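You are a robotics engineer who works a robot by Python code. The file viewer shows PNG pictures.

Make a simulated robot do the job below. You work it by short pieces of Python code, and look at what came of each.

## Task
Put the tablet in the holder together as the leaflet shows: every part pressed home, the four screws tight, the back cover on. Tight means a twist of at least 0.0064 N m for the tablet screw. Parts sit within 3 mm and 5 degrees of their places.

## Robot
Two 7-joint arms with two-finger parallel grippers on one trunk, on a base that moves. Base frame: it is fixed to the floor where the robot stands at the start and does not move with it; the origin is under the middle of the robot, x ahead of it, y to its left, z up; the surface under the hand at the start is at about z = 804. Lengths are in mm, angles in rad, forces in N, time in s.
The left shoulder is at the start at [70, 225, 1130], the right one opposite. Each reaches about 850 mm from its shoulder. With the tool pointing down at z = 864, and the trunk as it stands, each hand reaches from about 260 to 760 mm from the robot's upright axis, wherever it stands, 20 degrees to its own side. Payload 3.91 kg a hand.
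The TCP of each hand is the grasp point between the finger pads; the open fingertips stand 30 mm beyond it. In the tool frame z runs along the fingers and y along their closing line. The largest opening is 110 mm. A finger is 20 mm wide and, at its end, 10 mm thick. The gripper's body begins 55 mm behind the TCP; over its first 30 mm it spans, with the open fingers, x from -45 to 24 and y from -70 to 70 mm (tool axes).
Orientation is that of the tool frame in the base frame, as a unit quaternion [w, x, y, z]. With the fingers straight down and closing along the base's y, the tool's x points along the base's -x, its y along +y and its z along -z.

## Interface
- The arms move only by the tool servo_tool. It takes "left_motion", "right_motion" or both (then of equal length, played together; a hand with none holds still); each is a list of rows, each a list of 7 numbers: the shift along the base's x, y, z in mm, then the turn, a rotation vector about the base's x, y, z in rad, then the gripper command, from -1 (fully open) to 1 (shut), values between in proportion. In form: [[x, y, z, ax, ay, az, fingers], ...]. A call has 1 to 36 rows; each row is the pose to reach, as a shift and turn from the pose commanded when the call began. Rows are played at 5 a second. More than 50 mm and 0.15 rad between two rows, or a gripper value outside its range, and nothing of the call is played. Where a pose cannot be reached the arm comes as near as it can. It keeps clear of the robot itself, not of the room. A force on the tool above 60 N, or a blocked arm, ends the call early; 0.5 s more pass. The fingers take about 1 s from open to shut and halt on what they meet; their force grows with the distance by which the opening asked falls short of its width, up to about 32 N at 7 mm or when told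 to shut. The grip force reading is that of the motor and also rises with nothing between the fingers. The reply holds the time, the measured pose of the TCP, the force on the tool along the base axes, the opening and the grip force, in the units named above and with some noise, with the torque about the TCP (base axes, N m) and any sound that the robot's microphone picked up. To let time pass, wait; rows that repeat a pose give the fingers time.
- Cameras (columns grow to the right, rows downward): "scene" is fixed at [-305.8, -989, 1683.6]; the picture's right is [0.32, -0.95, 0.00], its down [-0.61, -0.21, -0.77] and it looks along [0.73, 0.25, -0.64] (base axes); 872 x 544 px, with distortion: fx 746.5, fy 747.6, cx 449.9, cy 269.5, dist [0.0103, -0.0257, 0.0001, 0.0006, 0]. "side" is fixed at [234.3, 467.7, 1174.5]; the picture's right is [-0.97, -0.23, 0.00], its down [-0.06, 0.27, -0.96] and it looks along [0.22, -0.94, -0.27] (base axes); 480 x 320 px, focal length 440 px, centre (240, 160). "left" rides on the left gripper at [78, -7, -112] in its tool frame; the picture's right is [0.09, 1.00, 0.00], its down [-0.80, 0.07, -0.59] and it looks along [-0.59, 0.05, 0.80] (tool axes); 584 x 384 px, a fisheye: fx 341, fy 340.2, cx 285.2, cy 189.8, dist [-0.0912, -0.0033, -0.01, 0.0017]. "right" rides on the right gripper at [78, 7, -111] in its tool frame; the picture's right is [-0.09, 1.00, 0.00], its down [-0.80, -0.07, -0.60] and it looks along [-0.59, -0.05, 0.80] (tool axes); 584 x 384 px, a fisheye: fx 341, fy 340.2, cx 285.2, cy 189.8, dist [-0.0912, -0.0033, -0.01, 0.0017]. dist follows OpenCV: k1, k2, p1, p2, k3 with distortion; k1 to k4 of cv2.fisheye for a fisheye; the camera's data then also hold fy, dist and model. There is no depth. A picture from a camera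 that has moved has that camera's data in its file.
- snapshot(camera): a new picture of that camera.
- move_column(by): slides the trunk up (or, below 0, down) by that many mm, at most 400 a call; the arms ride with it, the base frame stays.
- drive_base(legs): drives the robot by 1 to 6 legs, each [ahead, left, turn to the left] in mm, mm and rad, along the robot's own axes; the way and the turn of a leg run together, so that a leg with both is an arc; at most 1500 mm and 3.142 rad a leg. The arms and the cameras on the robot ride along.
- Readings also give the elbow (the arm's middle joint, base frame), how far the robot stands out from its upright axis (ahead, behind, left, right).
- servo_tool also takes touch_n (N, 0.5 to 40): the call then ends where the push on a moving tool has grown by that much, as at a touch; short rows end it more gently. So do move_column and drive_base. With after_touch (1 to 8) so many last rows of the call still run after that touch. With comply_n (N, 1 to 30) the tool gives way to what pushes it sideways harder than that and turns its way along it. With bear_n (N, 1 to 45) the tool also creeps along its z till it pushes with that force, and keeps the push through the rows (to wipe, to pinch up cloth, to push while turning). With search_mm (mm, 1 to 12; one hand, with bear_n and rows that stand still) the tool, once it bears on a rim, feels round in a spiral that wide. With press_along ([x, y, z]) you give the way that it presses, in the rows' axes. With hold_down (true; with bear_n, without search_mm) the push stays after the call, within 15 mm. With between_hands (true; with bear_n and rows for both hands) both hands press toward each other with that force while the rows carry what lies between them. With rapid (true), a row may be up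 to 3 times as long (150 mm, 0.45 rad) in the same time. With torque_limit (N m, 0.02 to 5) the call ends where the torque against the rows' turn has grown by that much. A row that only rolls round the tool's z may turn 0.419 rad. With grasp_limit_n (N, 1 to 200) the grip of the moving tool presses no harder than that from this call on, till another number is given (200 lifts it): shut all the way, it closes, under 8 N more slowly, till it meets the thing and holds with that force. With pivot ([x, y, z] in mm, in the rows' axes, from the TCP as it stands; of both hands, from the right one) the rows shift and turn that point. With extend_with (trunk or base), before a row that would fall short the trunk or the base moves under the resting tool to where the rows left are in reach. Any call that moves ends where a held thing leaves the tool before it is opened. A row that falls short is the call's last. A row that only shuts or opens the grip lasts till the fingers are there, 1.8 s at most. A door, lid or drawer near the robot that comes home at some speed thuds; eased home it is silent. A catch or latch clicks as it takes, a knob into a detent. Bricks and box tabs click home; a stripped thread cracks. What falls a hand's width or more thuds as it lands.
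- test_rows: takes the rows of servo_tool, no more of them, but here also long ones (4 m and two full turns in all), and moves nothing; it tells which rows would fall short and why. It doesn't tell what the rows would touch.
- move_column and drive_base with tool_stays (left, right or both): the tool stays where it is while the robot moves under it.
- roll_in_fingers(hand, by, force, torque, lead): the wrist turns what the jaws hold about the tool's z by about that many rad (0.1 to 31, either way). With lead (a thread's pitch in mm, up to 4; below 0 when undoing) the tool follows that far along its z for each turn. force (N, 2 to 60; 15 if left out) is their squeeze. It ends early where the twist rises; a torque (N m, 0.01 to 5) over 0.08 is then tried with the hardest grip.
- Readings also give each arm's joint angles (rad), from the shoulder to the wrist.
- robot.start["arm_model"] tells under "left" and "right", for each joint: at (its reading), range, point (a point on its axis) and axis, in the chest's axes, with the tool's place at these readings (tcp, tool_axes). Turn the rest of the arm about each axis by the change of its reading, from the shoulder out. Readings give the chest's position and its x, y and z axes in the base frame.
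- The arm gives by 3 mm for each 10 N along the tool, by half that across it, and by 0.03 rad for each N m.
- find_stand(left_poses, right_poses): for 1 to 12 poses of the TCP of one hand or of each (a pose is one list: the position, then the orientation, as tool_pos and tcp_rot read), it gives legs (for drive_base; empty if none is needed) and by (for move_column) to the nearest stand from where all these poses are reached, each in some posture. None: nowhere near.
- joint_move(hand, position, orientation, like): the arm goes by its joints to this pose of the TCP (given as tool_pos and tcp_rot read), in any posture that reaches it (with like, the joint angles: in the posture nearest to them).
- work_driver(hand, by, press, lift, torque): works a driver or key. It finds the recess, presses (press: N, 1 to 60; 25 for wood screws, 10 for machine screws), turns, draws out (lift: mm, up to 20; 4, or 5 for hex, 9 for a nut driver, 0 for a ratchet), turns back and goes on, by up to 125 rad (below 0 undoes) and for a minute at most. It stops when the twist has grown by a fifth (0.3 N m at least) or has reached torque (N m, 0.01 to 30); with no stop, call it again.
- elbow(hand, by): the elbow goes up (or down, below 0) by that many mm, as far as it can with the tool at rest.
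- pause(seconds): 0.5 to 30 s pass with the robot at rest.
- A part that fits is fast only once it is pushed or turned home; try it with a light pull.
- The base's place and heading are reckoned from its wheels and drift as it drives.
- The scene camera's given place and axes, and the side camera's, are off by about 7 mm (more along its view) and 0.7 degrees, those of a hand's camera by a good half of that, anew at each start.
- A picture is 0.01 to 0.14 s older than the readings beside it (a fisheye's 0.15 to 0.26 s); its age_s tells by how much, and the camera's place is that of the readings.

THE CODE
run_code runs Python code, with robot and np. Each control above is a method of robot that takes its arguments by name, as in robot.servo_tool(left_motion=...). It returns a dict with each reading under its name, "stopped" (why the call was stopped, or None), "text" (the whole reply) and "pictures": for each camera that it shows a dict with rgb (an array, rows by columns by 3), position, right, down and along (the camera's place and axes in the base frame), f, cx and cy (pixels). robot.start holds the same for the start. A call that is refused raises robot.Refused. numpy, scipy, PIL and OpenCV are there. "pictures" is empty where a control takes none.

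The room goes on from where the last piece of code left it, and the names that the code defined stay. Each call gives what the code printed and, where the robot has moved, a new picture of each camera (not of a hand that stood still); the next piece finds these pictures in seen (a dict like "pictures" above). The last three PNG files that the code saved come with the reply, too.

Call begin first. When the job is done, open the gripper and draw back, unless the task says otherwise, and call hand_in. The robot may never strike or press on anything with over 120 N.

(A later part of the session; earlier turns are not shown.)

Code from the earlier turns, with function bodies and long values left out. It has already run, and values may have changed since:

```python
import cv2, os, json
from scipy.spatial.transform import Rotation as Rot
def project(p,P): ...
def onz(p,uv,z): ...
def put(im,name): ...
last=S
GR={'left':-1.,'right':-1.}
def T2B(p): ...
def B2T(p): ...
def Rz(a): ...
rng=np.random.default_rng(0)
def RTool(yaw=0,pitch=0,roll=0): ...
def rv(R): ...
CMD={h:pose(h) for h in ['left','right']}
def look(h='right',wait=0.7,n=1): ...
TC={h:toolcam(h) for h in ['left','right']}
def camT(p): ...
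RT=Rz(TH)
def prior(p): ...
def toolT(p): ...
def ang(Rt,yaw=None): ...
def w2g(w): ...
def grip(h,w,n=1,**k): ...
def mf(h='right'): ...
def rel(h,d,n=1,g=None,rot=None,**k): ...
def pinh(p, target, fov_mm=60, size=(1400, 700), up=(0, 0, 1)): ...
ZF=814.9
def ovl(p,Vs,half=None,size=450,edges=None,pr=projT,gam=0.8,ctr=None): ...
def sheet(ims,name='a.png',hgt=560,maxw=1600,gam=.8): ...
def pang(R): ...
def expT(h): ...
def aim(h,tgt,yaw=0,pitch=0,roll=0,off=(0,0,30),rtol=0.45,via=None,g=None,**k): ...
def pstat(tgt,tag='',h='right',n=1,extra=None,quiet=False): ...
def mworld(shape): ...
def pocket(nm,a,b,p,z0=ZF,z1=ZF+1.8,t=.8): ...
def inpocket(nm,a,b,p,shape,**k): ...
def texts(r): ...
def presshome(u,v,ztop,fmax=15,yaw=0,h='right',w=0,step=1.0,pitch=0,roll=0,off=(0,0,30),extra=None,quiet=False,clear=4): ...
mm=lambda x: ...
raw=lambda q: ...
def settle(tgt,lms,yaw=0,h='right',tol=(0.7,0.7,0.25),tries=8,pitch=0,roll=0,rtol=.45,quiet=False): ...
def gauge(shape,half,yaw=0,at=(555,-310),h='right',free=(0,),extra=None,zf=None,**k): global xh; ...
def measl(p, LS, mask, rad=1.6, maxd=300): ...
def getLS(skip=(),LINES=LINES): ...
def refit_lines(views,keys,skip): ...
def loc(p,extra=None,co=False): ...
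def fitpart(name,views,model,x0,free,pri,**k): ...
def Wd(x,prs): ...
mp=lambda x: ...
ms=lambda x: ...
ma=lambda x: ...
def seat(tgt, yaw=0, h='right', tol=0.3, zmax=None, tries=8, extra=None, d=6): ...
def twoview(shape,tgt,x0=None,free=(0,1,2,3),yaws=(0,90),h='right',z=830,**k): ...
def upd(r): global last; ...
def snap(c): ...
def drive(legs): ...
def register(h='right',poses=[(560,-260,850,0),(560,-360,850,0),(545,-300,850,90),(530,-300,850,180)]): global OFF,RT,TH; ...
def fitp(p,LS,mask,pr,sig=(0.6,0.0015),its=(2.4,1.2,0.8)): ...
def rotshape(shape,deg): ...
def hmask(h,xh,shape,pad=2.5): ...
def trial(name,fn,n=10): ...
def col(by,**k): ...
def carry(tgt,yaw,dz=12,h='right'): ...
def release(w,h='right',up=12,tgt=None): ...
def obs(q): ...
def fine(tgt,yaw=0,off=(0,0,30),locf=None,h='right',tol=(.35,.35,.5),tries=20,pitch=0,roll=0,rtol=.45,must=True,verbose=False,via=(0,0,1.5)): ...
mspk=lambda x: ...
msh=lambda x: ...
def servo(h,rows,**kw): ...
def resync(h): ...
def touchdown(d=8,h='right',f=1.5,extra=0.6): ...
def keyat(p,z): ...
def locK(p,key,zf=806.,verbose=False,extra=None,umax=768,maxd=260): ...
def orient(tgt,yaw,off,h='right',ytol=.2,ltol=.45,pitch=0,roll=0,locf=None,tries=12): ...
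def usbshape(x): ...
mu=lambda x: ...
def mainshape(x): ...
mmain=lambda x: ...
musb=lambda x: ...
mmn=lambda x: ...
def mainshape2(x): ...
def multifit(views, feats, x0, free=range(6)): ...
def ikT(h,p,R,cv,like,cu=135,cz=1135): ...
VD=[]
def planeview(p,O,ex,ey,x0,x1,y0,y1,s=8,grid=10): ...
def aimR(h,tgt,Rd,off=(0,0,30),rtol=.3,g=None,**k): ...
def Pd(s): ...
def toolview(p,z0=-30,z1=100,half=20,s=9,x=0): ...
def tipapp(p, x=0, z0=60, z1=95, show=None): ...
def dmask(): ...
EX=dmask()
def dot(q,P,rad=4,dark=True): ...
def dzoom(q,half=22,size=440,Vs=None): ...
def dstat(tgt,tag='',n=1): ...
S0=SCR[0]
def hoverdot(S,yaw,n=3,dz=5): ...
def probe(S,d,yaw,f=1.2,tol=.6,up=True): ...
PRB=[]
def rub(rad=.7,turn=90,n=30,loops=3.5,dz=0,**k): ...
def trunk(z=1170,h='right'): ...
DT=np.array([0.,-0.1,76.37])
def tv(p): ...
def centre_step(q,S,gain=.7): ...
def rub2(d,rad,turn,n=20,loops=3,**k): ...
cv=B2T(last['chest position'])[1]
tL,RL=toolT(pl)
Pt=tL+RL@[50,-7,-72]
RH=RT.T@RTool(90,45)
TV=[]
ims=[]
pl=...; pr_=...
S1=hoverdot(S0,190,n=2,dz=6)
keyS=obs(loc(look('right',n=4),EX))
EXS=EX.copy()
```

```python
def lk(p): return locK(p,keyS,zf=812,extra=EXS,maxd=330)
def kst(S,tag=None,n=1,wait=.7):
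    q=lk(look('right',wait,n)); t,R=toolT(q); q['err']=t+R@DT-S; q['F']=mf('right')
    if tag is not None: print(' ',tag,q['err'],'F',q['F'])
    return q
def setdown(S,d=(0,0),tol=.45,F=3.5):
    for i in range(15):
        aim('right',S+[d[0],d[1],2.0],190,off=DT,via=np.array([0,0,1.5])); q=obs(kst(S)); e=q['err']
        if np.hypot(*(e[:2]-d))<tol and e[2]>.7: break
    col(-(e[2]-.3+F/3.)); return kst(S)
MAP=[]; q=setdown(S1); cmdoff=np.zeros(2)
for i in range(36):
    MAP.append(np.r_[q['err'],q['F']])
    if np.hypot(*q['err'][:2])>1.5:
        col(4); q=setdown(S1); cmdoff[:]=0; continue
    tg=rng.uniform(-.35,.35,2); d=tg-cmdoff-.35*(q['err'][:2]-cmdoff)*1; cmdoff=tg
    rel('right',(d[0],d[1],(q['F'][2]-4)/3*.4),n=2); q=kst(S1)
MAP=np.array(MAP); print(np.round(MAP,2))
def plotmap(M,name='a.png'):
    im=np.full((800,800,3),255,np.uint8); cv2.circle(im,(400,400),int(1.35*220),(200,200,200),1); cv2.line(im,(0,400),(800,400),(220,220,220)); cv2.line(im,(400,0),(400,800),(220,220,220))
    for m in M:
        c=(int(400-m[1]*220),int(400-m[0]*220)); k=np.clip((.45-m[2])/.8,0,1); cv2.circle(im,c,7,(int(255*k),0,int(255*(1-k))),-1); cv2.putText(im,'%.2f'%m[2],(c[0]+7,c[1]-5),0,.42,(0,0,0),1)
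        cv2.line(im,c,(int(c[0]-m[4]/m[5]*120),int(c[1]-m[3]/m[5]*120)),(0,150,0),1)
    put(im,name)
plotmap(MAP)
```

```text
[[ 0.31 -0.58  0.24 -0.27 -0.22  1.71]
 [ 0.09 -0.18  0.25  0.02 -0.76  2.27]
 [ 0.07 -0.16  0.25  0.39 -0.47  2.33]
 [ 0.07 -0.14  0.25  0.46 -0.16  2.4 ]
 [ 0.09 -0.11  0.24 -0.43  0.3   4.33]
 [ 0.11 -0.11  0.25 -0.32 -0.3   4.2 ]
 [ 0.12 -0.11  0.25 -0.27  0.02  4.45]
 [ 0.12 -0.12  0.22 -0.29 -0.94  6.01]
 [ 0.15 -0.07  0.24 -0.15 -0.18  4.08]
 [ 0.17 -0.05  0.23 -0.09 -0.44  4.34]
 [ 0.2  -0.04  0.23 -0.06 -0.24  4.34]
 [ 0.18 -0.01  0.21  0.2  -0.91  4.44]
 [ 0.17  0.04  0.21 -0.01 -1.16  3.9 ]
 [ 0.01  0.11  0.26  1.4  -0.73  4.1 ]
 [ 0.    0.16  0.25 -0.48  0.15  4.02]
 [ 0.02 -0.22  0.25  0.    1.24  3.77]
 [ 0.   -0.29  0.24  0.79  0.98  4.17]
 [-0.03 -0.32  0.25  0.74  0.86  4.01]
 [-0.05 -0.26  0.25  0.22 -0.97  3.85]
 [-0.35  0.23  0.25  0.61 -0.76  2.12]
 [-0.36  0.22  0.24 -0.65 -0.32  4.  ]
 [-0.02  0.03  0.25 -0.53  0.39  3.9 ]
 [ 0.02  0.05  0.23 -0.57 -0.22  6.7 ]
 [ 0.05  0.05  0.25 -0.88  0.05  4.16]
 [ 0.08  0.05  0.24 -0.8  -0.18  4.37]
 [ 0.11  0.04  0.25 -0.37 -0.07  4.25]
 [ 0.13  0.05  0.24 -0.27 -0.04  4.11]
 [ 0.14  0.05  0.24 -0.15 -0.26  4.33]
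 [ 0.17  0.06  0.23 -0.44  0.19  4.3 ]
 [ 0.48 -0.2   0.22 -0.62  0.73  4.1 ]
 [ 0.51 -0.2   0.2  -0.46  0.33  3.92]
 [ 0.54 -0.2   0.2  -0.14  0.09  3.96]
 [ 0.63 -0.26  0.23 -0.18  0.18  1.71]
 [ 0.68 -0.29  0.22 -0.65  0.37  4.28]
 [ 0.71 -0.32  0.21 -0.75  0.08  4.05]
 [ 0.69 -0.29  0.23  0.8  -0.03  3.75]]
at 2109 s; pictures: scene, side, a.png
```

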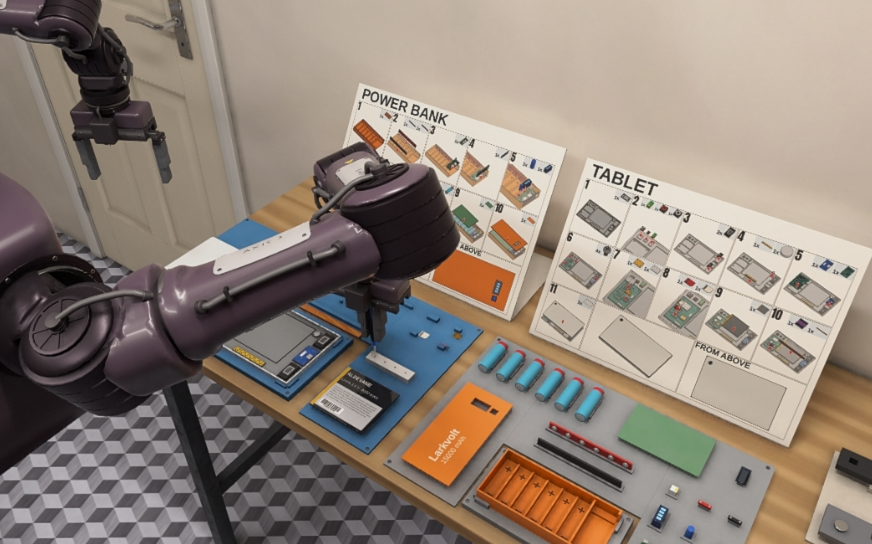

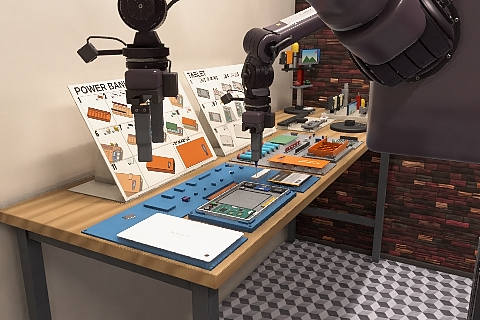

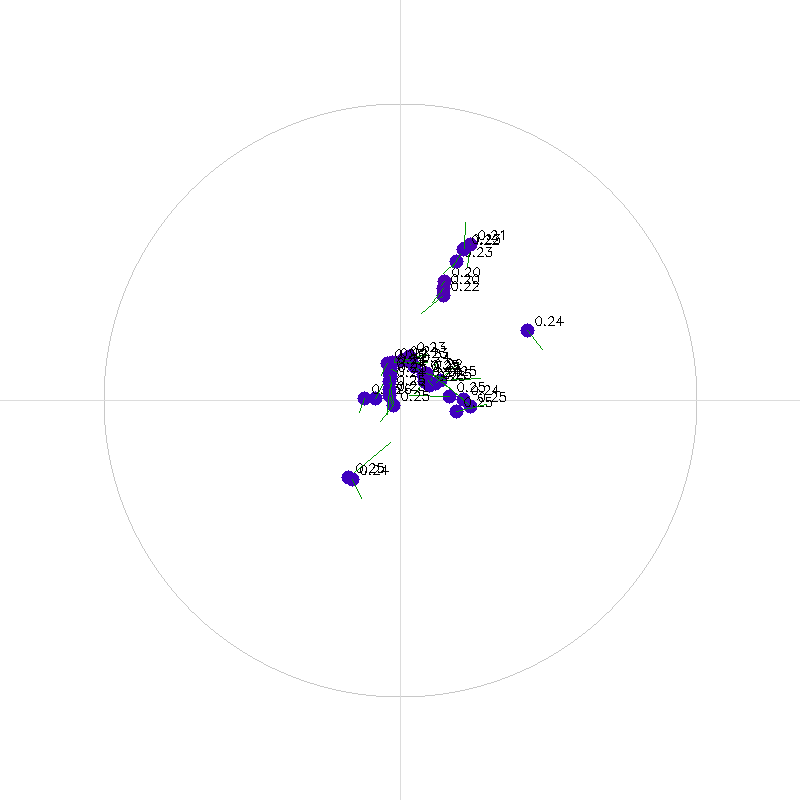

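```python
def dotK(S,n=3):
    q=kst(S,n=n); c=dot(q,S,rad=3); P=B2T(onz(q,c,S[2]-.1)); P[2]=S[2]; return P,q
def creep(S,d=(0,0),F=4,tol=.1,tries=14,q=None):
    for i in range(tries):
        if q is None: q=kst(S)
        e=q['err'][:2]-d
        if np.hypot(*e)<tol and abs(q['F'][2]-F)<2.5: break
        # commanded point = tip - lateral force / stiffness
        off=-q['F'][:2]/3.5; u=-e/max(np.hypot(*e),1e-6); mv=-e+u*.2*F/3.5-off*.7
        rel('right',(mv[0],mv[1],(q['F'][2]-F)/3*.6),n=2); q=None
    if q is None: q=kst(S)
    print('  creep',i,q['err'],q['F']); return q
def swing(angs,n=36,**k):
    R=CMD['right'][1]; z=R[:,2]; pts=np.interp(np.arange(1,n+1)/n,np.r_[0,np.cumsum(np.abs(np.diff(np.r_[0,angs])))]/np.abs(np.diff(np.r_[0,angs])).sum(),np.r_[0,angs])
    rows=[]
    for a in pts:
        rvv=z*np.radians(a); d=R@DT-Rot.from_rotvec(rvv).apply(R@DT); rows.append([float(x) for x in np.r_[d,rvv,GR['right']]])
    return servo('right',rows,**k)
col(7); S2,q=dotK(S1); print(S2-S1); col(-5); rel('right',(0,0,0))
q=setdown(S2); q=creep(S2,q=q); ims=[dzoom(q,12,300)]
for j in range(3):
    r=swing([50,-50,0]); 
    if texts(r): print(texts(r))
    q=kst(S2,'swing',n=2); ims.append(dzoom(q,12,300))
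    if q['err'][2]<0.05: break
    q=creep(S2,q=q)
sheet(ims,hgt=390)
```

```text
[0.02 0.08 0.  ]
  creep 13 [ 0.58 -0.18  0.21] [0.76 0.58 4.15]
  swing [ 0.15 -0.02  0.21] F [ 0.37 -0.16  3.96]
  creep 2 [0.08 0.   0.21] [0.75 0.48 3.95]
  swing [-0.61 -0.01  0.21] F [-0.08  0.65  4.17]
  creep 13 [-1.09 -0.4   0.18] [-0.9  -1.15  4.85]
  swing [0.57 0.7  0.2 ] F [ 0.87 -0.45  4.23]
  creep 13 [0.28 0.27 0.17] [-0.54  0.2   2.06]
at 2204 s; pictures: scene, side, a.png
```

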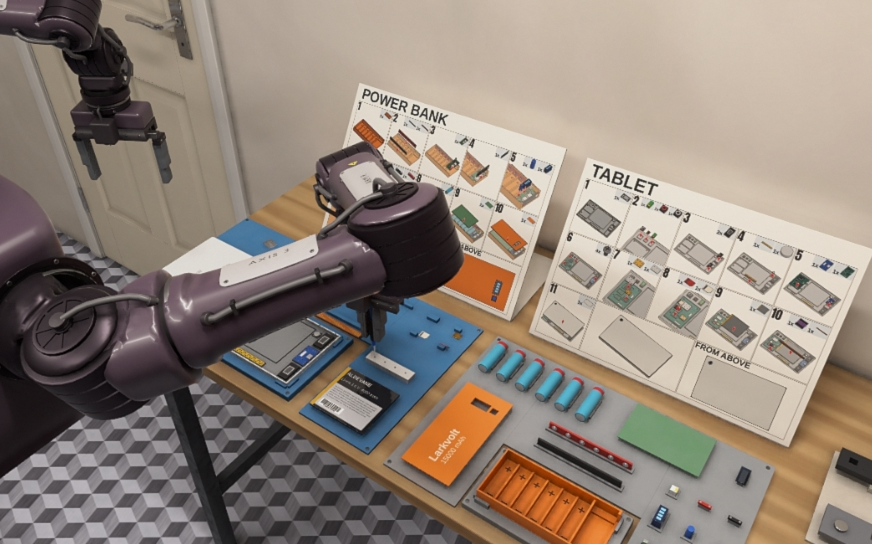

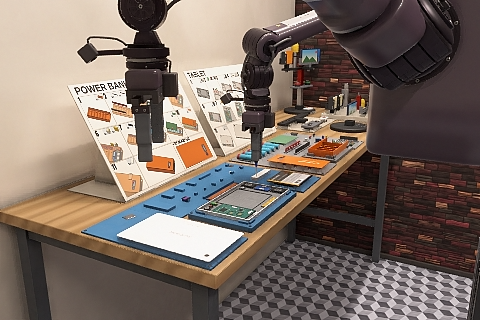

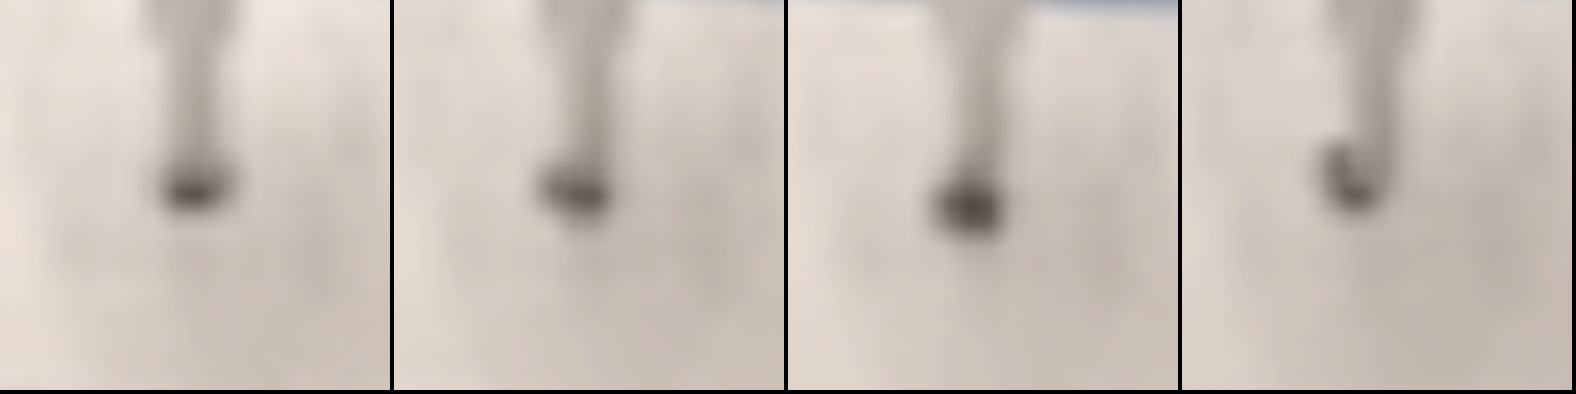

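```python
col(5)
for q in PRB:
    qq=locK(q,PRB[0],zf=812,extra=EXS,maxd=330); t,R=toolT(qq); t2,R2_=toolT(q); print(t+R@DT-S0,t2+R2_@DT-S0,q['F'],qq['n'],round(qq['rms'],3))
put(pinh(VD[2],B2T(T2B([605.5,-512,814.3])),90,(1500,600)),'a.png') if False else None
```

```text
[0.23 0.19 0.14] [0.23 0.19 0.14] [ 0.22 -0.68  1.77] 94 0.0
[-0.03 -0.1   0.11] [ 0.06 -0.16  0.3 ] [ 0.36 -0.39  2.03] 93 0.082
[0.22 0.05 0.12] [0.25 0.03 0.18] [ 0.27 -0.58  2.13] 94 0.038
[-0.46 -0.17  0.12] [-0.33 -0.21  0.29] [-0.15  0.4   1.94] 94 0.079
[0.35 0.2  0.13] [ 0.21  0.29 -0.26] [-0.01 -0.74  1.53] 94 0.051
[-0.76  0.3   0.13] [-0.77  0.25  0.26] [ 0.02 -0.57  1.56] 93 0.079
[0.03 1.19 0.14] [0.06 1.17 0.29] [-0.16 -0.28  1.66] 91 0.086
[ 0.47 -0.58  0.09] [ 0.5  -0.53  0.09] [ 0.29 -0.43  1.92] 94 0.083
[ 2.72 -0.07 -0.55] [ 2.65 -0.05 -0.65] [ 0.34 -0.68  1.88] 93 0.1
[ 0.09  2.5  -0.5 ] [ 0.14  2.53 -0.52] [-0.28  0.28  2.03] 94 0.093
at 2204 s; pictures: scene, right, left, side
```

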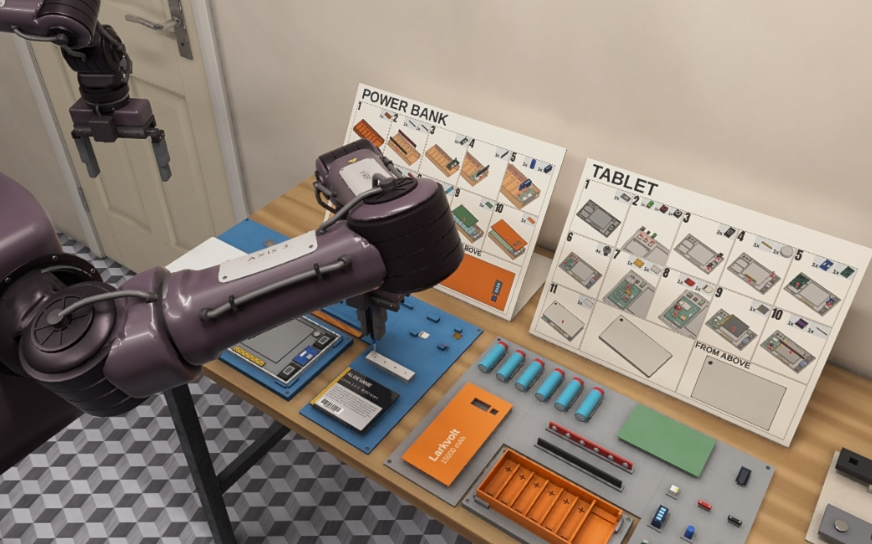

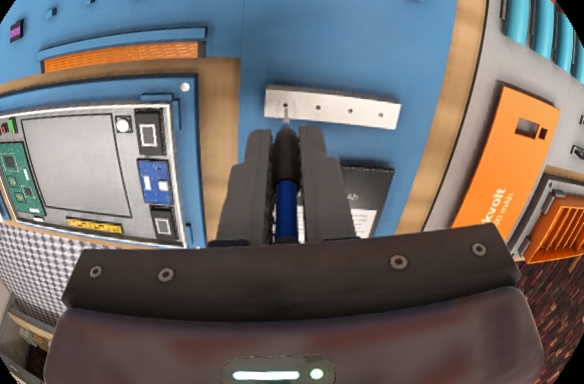

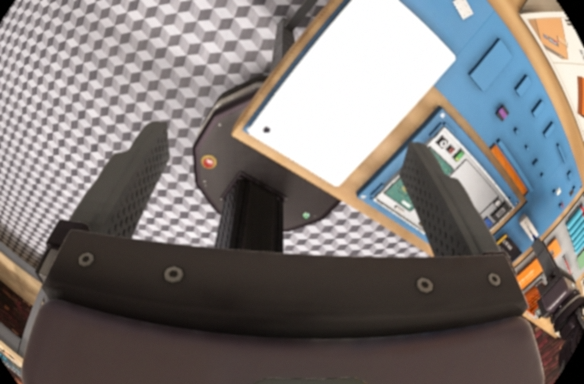

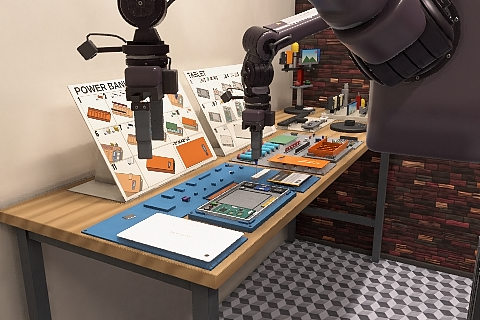

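```python
col(3); S2,q=dotK(S1); print(S2-S1); col(-6)
for j in range(8):
    q=setdown(S2,tol=.3,F=4); e0=q['err']
    r=rub2(-q['err'][:2]*.8,.55,0,n=14,loops=2); q=kst(S2); print(j,e0,q['err'],q['F'],texts(r))
    if min(q['err'][2],e0[2])<0.05 and np.hypot(*q['err'][:2])<1.3: break
    swing([11.25],n=4); col(4); aim('right',S2+[0,0,3],190,off=DT); 
    if j%2: trunk(1165); col(4); S2,q=dotK(S1); col(-4)
```

```text
[-0.03 -0.18  0.  ]
0 [0.23 0.17 0.18] [-0.6   0.45  0.18] [-0.59 -0.24  1.9 ] []
1 [ 0.36 -0.2   0.2 ] [0.07 0.58 0.19] [ 0.69 -0.63  3.3 ] []
2 [0.27 0.03 0.18] [0.82 0.44 0.14] [ 0.17 -0.78  3.96] []
3 [ 0.26 -0.39  0.18] [ 0.42 -0.09  0.2 ] [-0.27  0.54  1.68] []
4 [0.11 0.46 0.18] [-0.6  -0.58  0.16] [-0.49  0.84  4.42] []
5 [-0.22  0.11  0.15] [-0.39 -0.66  0.13] [-0.03  0.37  1.94] []
6 [ 0.16 -0.04  0.2 ] [-0.17 -0.34  0.16] [ 0.31 -0.53  4.03] []
7 [-0.63  0.38  0.19] [-0.68 -0.18  0.14] [-0.19 -0.35  3.86] []
at 2343 s; pictures: scene, left, side
```

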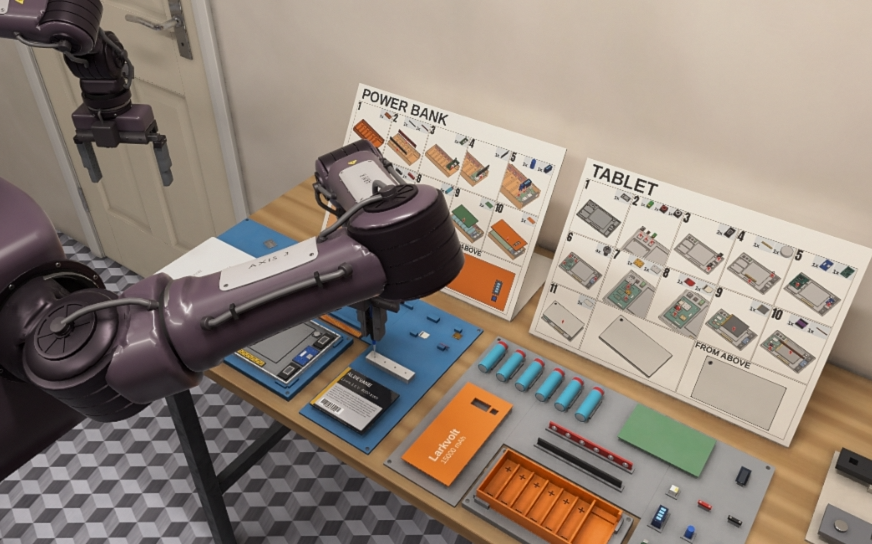

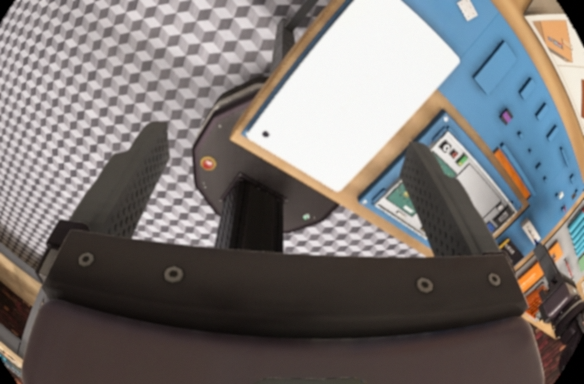

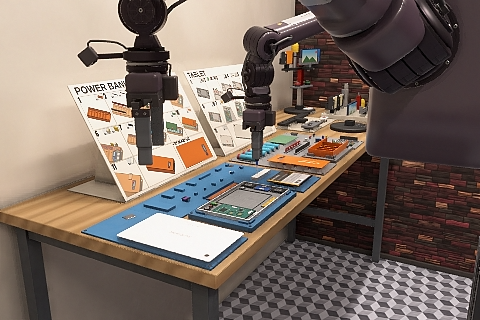

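```python
RH=RT.T@RTool(90,45); RLh=RT.T@RTool(-90,45)
def to_left():
    cv=B2T(last['chest position'])[1]; Pt=np.array([580,cv+45,960.])
    aim('right',(580,cv-120,960),90,0,off=DT); aimR('right',Pt,RH,off=DT); pr_=obs(prior(look('right',n=2))); t,R=toolT(pr_)
    G=t+R@[0,0,46.5]
    aim('left',(570,cv+260,1020),-90,0,g=w2g(34)); aimR('left',G-RLh[:,2]*60,RLh,off=(0,0,24.5)); obs(prior(look('left')))
    aimR('left',G-RLh[:,2]*20,RLh,off=(0,0,24.5),step=10); obs(prior(look('left')))
    aimR('left',G,RLh,off=(0,0,24.5),step=5,touch_n=2.5); pl=obs(prior(look('left',n=2))); p=prior(look('right',n=2))
    print(toolT(p)[1].T@(toolT(pl)[0]+toolT(pl)[1]@[0,0,24.5]-toolT(p)[0]),mf('left'))
    return p,pl
aim('right',S2+[0,0,60],150,off=DT); trunk(1140)
p,pl=to_left(); put(toolview(p,half=35),'a.png')
```

```text
[-0.13 -2.26 48.06] [-0.56 -0.1  -0.03]
at 2362 s; pictures: scene, right, left, side, a.png
```

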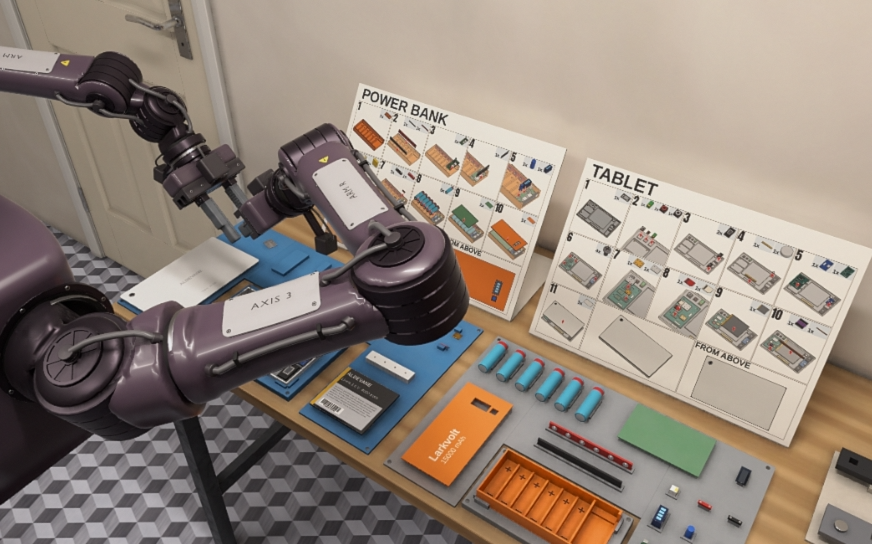

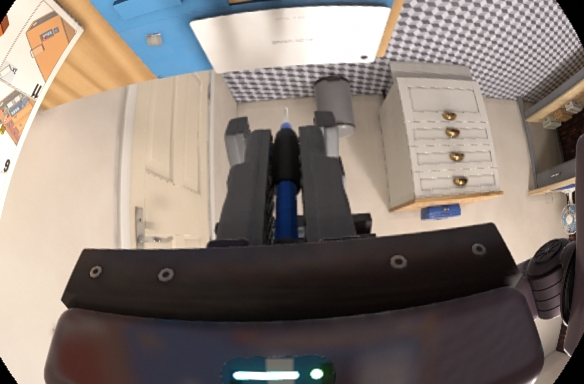

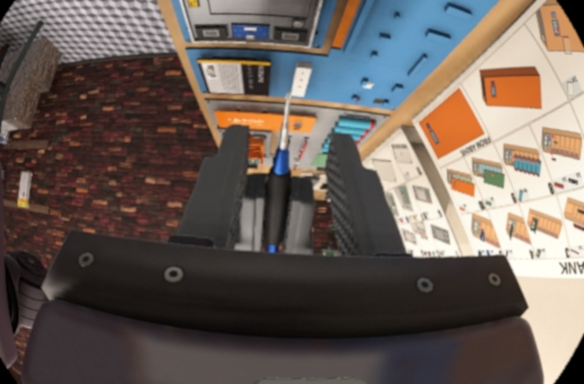

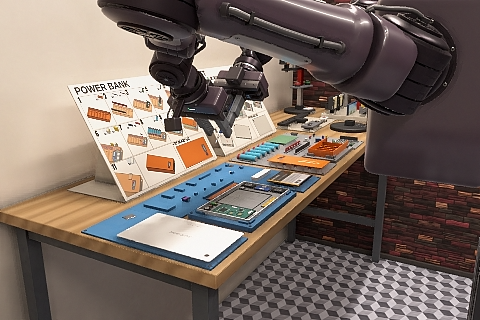

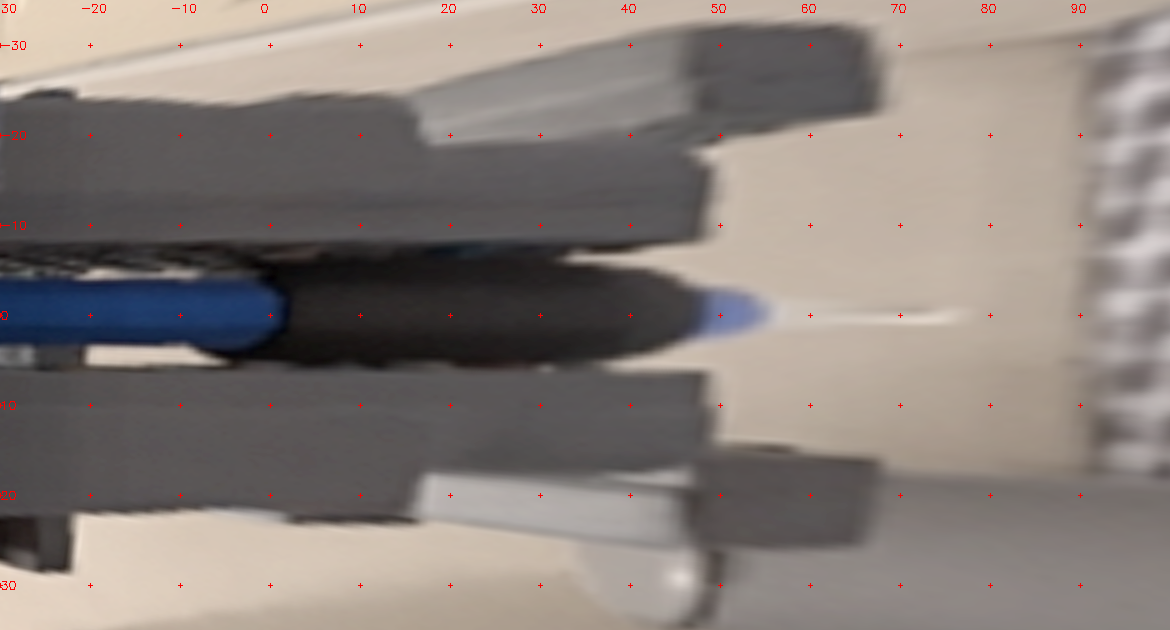

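```python
R=toolT(p)[1]
rel('left',R@[0,2.9,-4],n=3); p=prior(look('right',n=2)); ims=[toolview(p,half=30)]
grip('left',0,grasp_limit_n=30); p=prior(look('right',n=2)); ims.append(toolview(p,half=20)); print(last['left_grip_width'],last['left_grip_force'],mf('left'),mf('right'))
assert 8.5<last['left_grip_width']<11
grip('right',30,n=2); p=prior(look('right',n=3)); pl=prior(look('left',n=3)); ims.append(toolview(p,half=20)); print(tipapp(p))
tR,RR=toolT(p); tL,RL=toolT(pl)
HO=dict(Rrel=RL.T@RR,trel=RL.T@(tR-tL),pR=p,pL=pl); print(HO['trel'],rv(HO['Rrel']))
rel('right',-RR[:,2]*100,n=8)
sheet(ims,hgt=360,gam=1)
```

```text
8.8 31.9 [ 1.32 -0.16  0.04] [-1.18 -0.09  0.14]
(np.float64(79.65), 0.49)
[-44.48   0.85  25.53] [-127.13   -0.3  -127.33]
at 2370 s; pictures: scene, right, left, side, a.png
```

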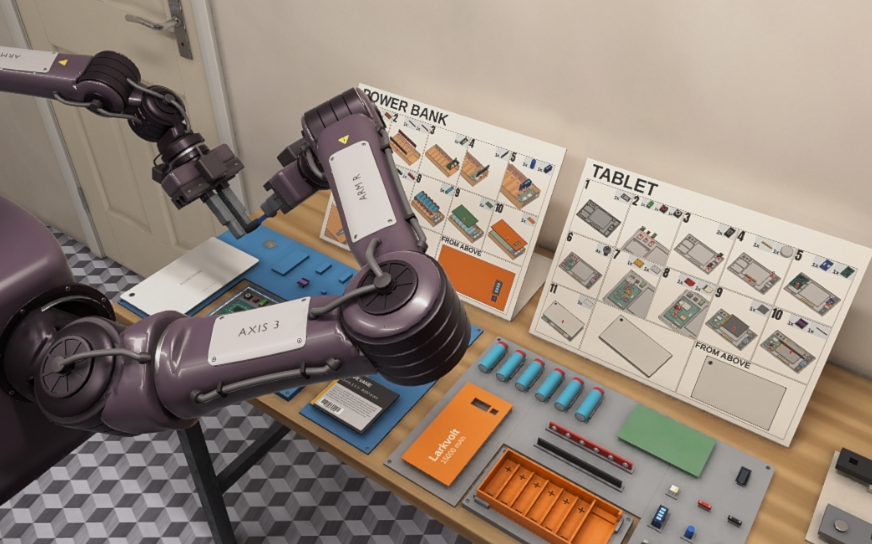

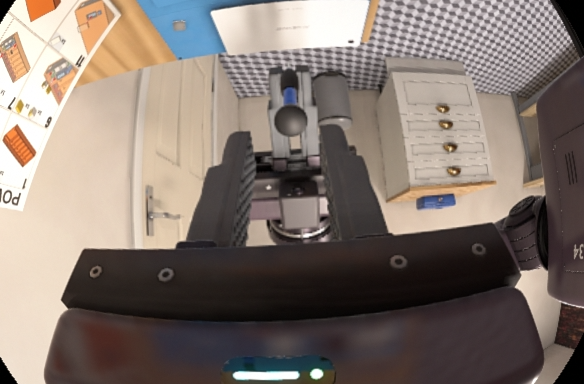

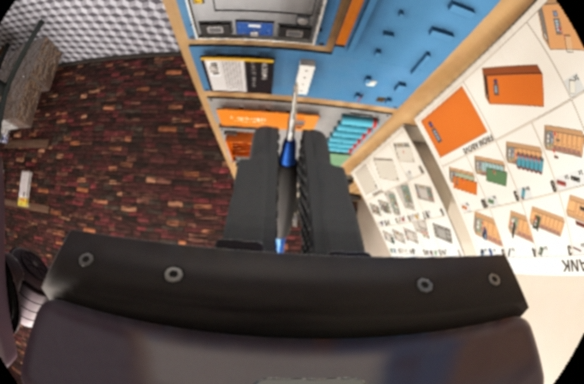

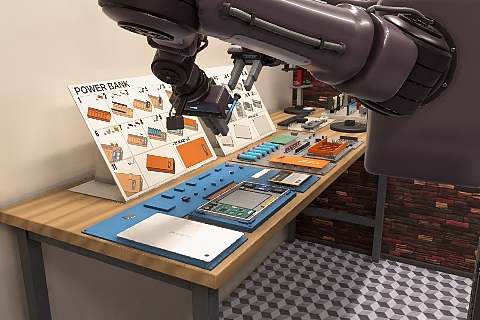

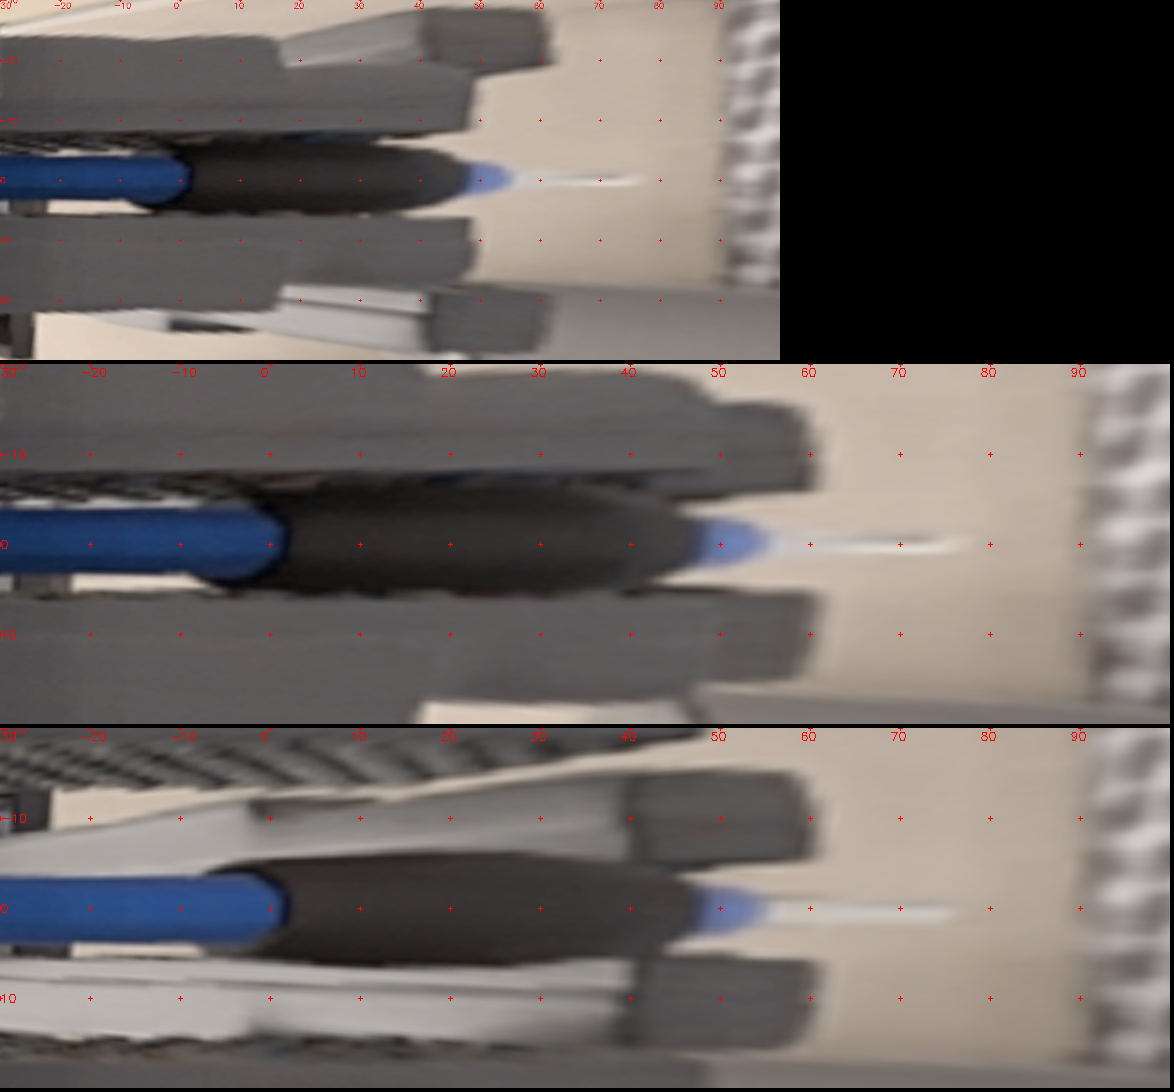

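```python
EX=None
rel('left',(0,280,70),n=10)
aim('right',(560,-360,950),90,0,g=-1.)
CVW={}
aim('right',(560,-230,880),90,20); 
aim('right',(560,-165,836),90,45); q=obs(loc(look('right',n=5))); CVW['main']=q; print(camT(q)[0],q['n'])
aim('right',(560,-260,860),90,45)
aim('right',(556,-315,838),90,45); q=obs(loc(look('right',n=5))); CVW['usb']=q; print(camT(q)[0],q['n'])
ZB=ZF+3.4
sheet([pinh(CVW['main'],(570.27,-254.03,ZB),24,(700,500)),pinh(CVW['main'],(570.27,-214.03,ZB),24,(700,500)),pinh(CVW['main'],(513.27,-214.03,ZB),24,(700,500)),pinh(CVW['usb'],(556.27,-399.03,ZB),24,(700,500))],hgt=500,maxw=1500)
```

```text
[ 552.06 -315.57  879.29] 45
[ 548.74 -469.45  883.09] 134
at 2382 s; pictures: scene, right, left, side, a.png
```

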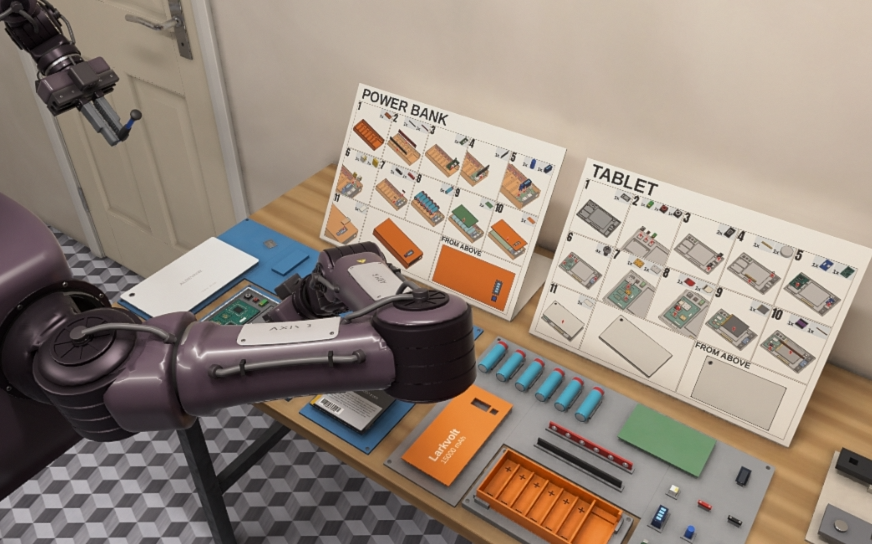

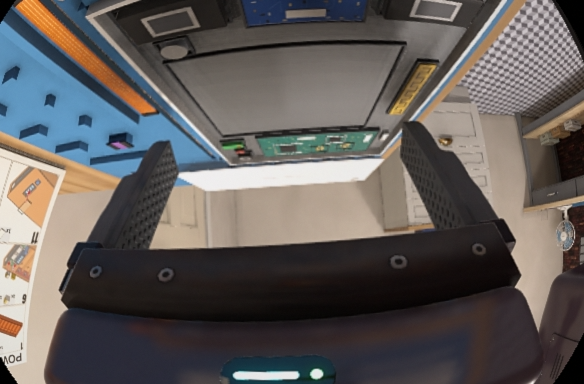

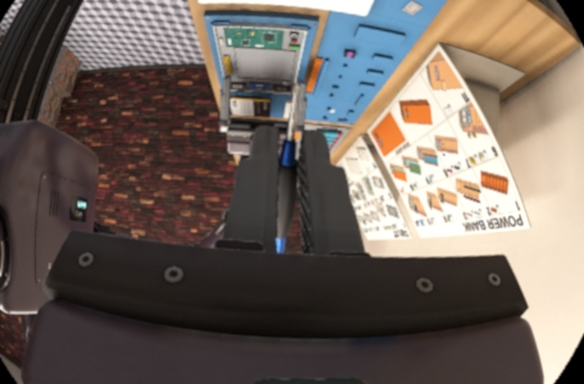

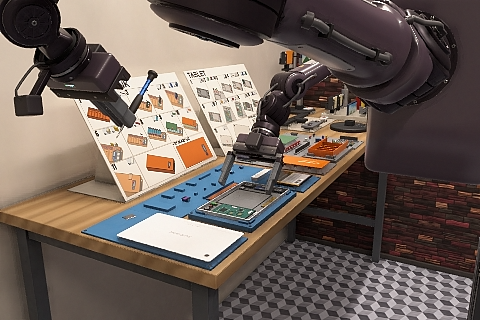

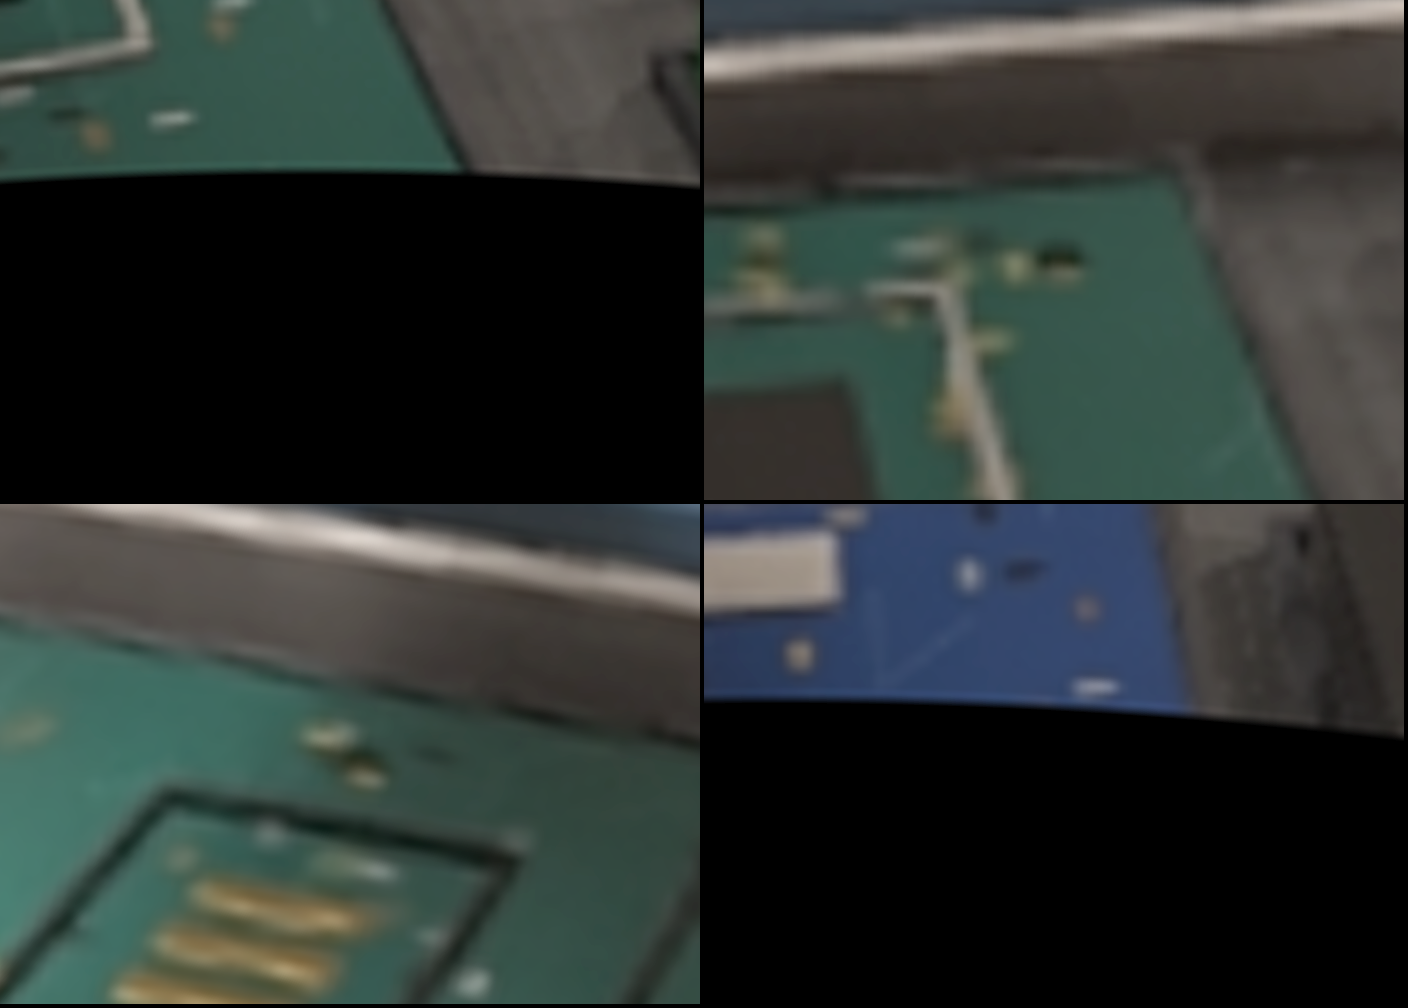

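```python
aim('right',(570,-400,880),90,0); trunk(1135)
XS=np.array([7.,0,30]); ZBL=813.8
aim('right',S0+[0,0,20],185,off=XS,g=w2g(9)); obs(loc(look('right')))
aim('right',S0+[0,0,7],185,off=XS); keyS=obs(loc(look('right',n=4))); 
c=dot(keyS,S0,rad=3); S2=B2T(onz(keyS,c,814.2)); S2[2]=ZBL; print(S2,last['right_grip_width'])
EXS=np.ones((384,584),np.uint8); cv2.circle(EXS,tuple(int(x) for x in project(TC['right'],XS)),16,0,-1)
q=fine(S2+[0,0,1.6],185,off=XS,locf=lk,tol=(.45,.3,.6))
def szoom(q,half=16,size=400,Vs=None): return ovl(q,Vs if Vs is not None else [np.zeros((0,3))],half,size,ctr=project(TC['right'],XS))
def sst(S,tag='',n=2,locf=None,off=None):
    q=(locf or lk)(look('right',n=n)); t,R=toolT(q); q['err']=t+R@(XS if off is None else off)-S; q['F']=mf('right'); print(' ',tag,q['err'],ang(R),'F',q['F'],'w',last['right_grip_width'],last['right_grip_force']); return q
ims=[szoom(keyS),szoom(q)]
col(-q['err'][2]-1.6-.2)
for i in range(5):
    q=sst(S2,'down')
    if q['F'][2]>1: break
    col(-.4)
ims.append(szoom(q)); sheet(ims,hgt=400)
```

```text
[ 605.44 -482.47  813.8 ] 9.6
fine 11 [ 0.33 -0.19 -0.03] [184.66   0.1    0.06] n 79 0.19 F [0.3  0.15 0.04]
  down [ 0.95 -0.58  0.21] [184.64   0.16  -0.02] F [-0.65 -0.57  1.73] w 9.7 0.0
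at 2409 s; pictures: scene, right, left, side, a.png
```

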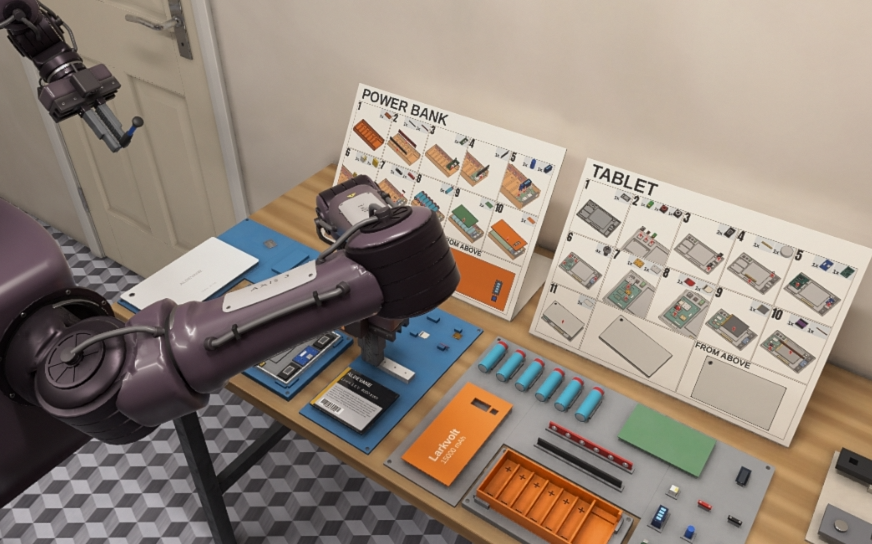

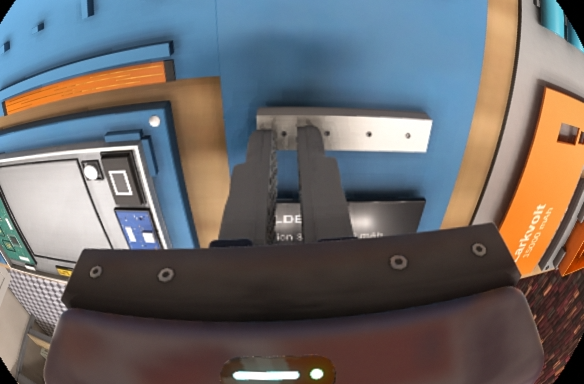

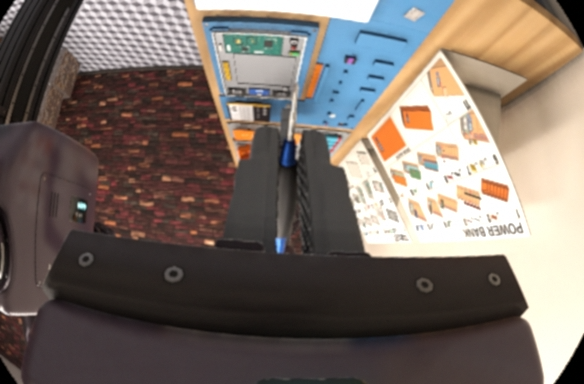

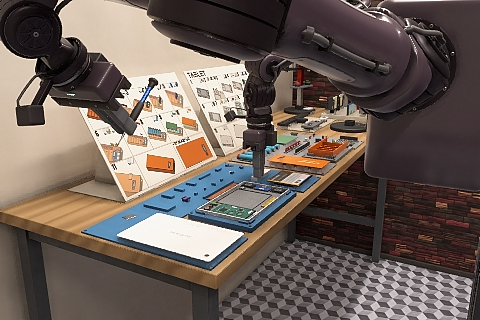

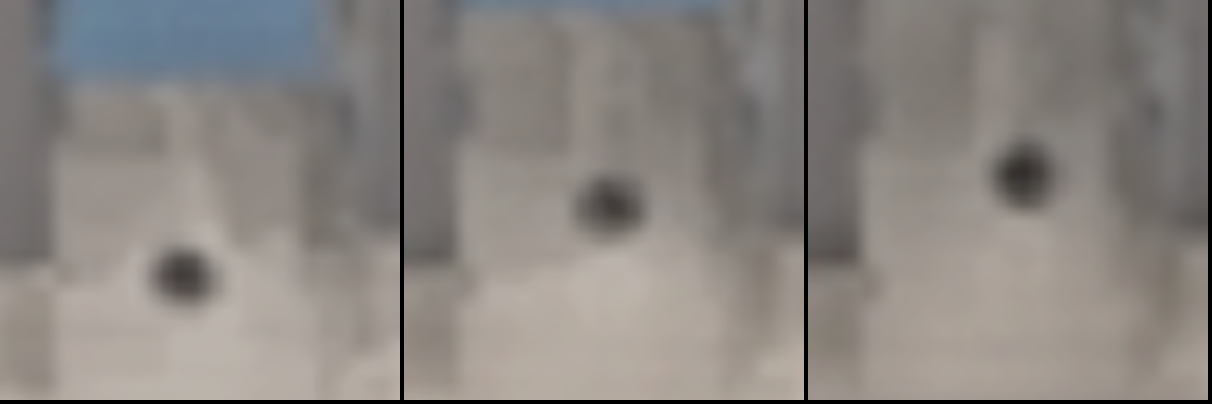

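```python
def fingers_on(S,yaw,tries=10):
    for j in range(tries):
        q=fine(S+[0,0,1.3],yaw,off=XS,locf=lk,tol=(.6,.3,.6),must=False,tries=10)
        dz=q['err'][2]+1.3+.25; col(-dz)
        for i in range(5):
            q=sst(S,'down',n=1)
            if q['F'][2]>.9: break
            col(-.4); dz+=.4
        if abs(q['err'][1])<.3 and abs(q['err'][0])<.9: return q
        col(dz)
    raise RuntimeError('not centred')
def slowclose(w0,w1,n=14,hold=3,**k):
    ws=list(np.linspace(w0,w1,n))+[w1]*hold
    return servo('right',[[0,0,0,0,0,0,w2g(w)] for w in ws],**k)
col(2); S2[2]=814.0
q=fingers_on(S2,185); ims=[szoom(q)]
r=slowclose(8,1.3,grasp_limit_n=6); print(texts(r)); q=sst(S2,'closed'); ims.append(szoom(q))
r=col(2.5); print(texts(r)); q=sst(S2,'up'); ims.append(szoom(q))
sheet(ims,hgt=400)
```

```text
fine 3 [ 0.26 -0.04 -0.29] [184.65   0.14   0.06] n 80 0.18 F [ 0.35  0.01 -0.14]
  down [0.42 0.19 0.01] [184.66   0.14   0.01] F [-0.45  0.1   1.41] w 9.6 0.1
[]
  closed [-0.15 -0.23  0.01] [184.67   0.31  -0.1 ] F [-0.43 -0.87  1.48] w 2.1 8.5
[]
  up [ 0.16 -0.03  2.76] [184.65   0.24  -0.05] F [0.09 0.06 0.03] w 2.1 7.9
at 2421 s; pictures: scene, right, left, side, a.png
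```

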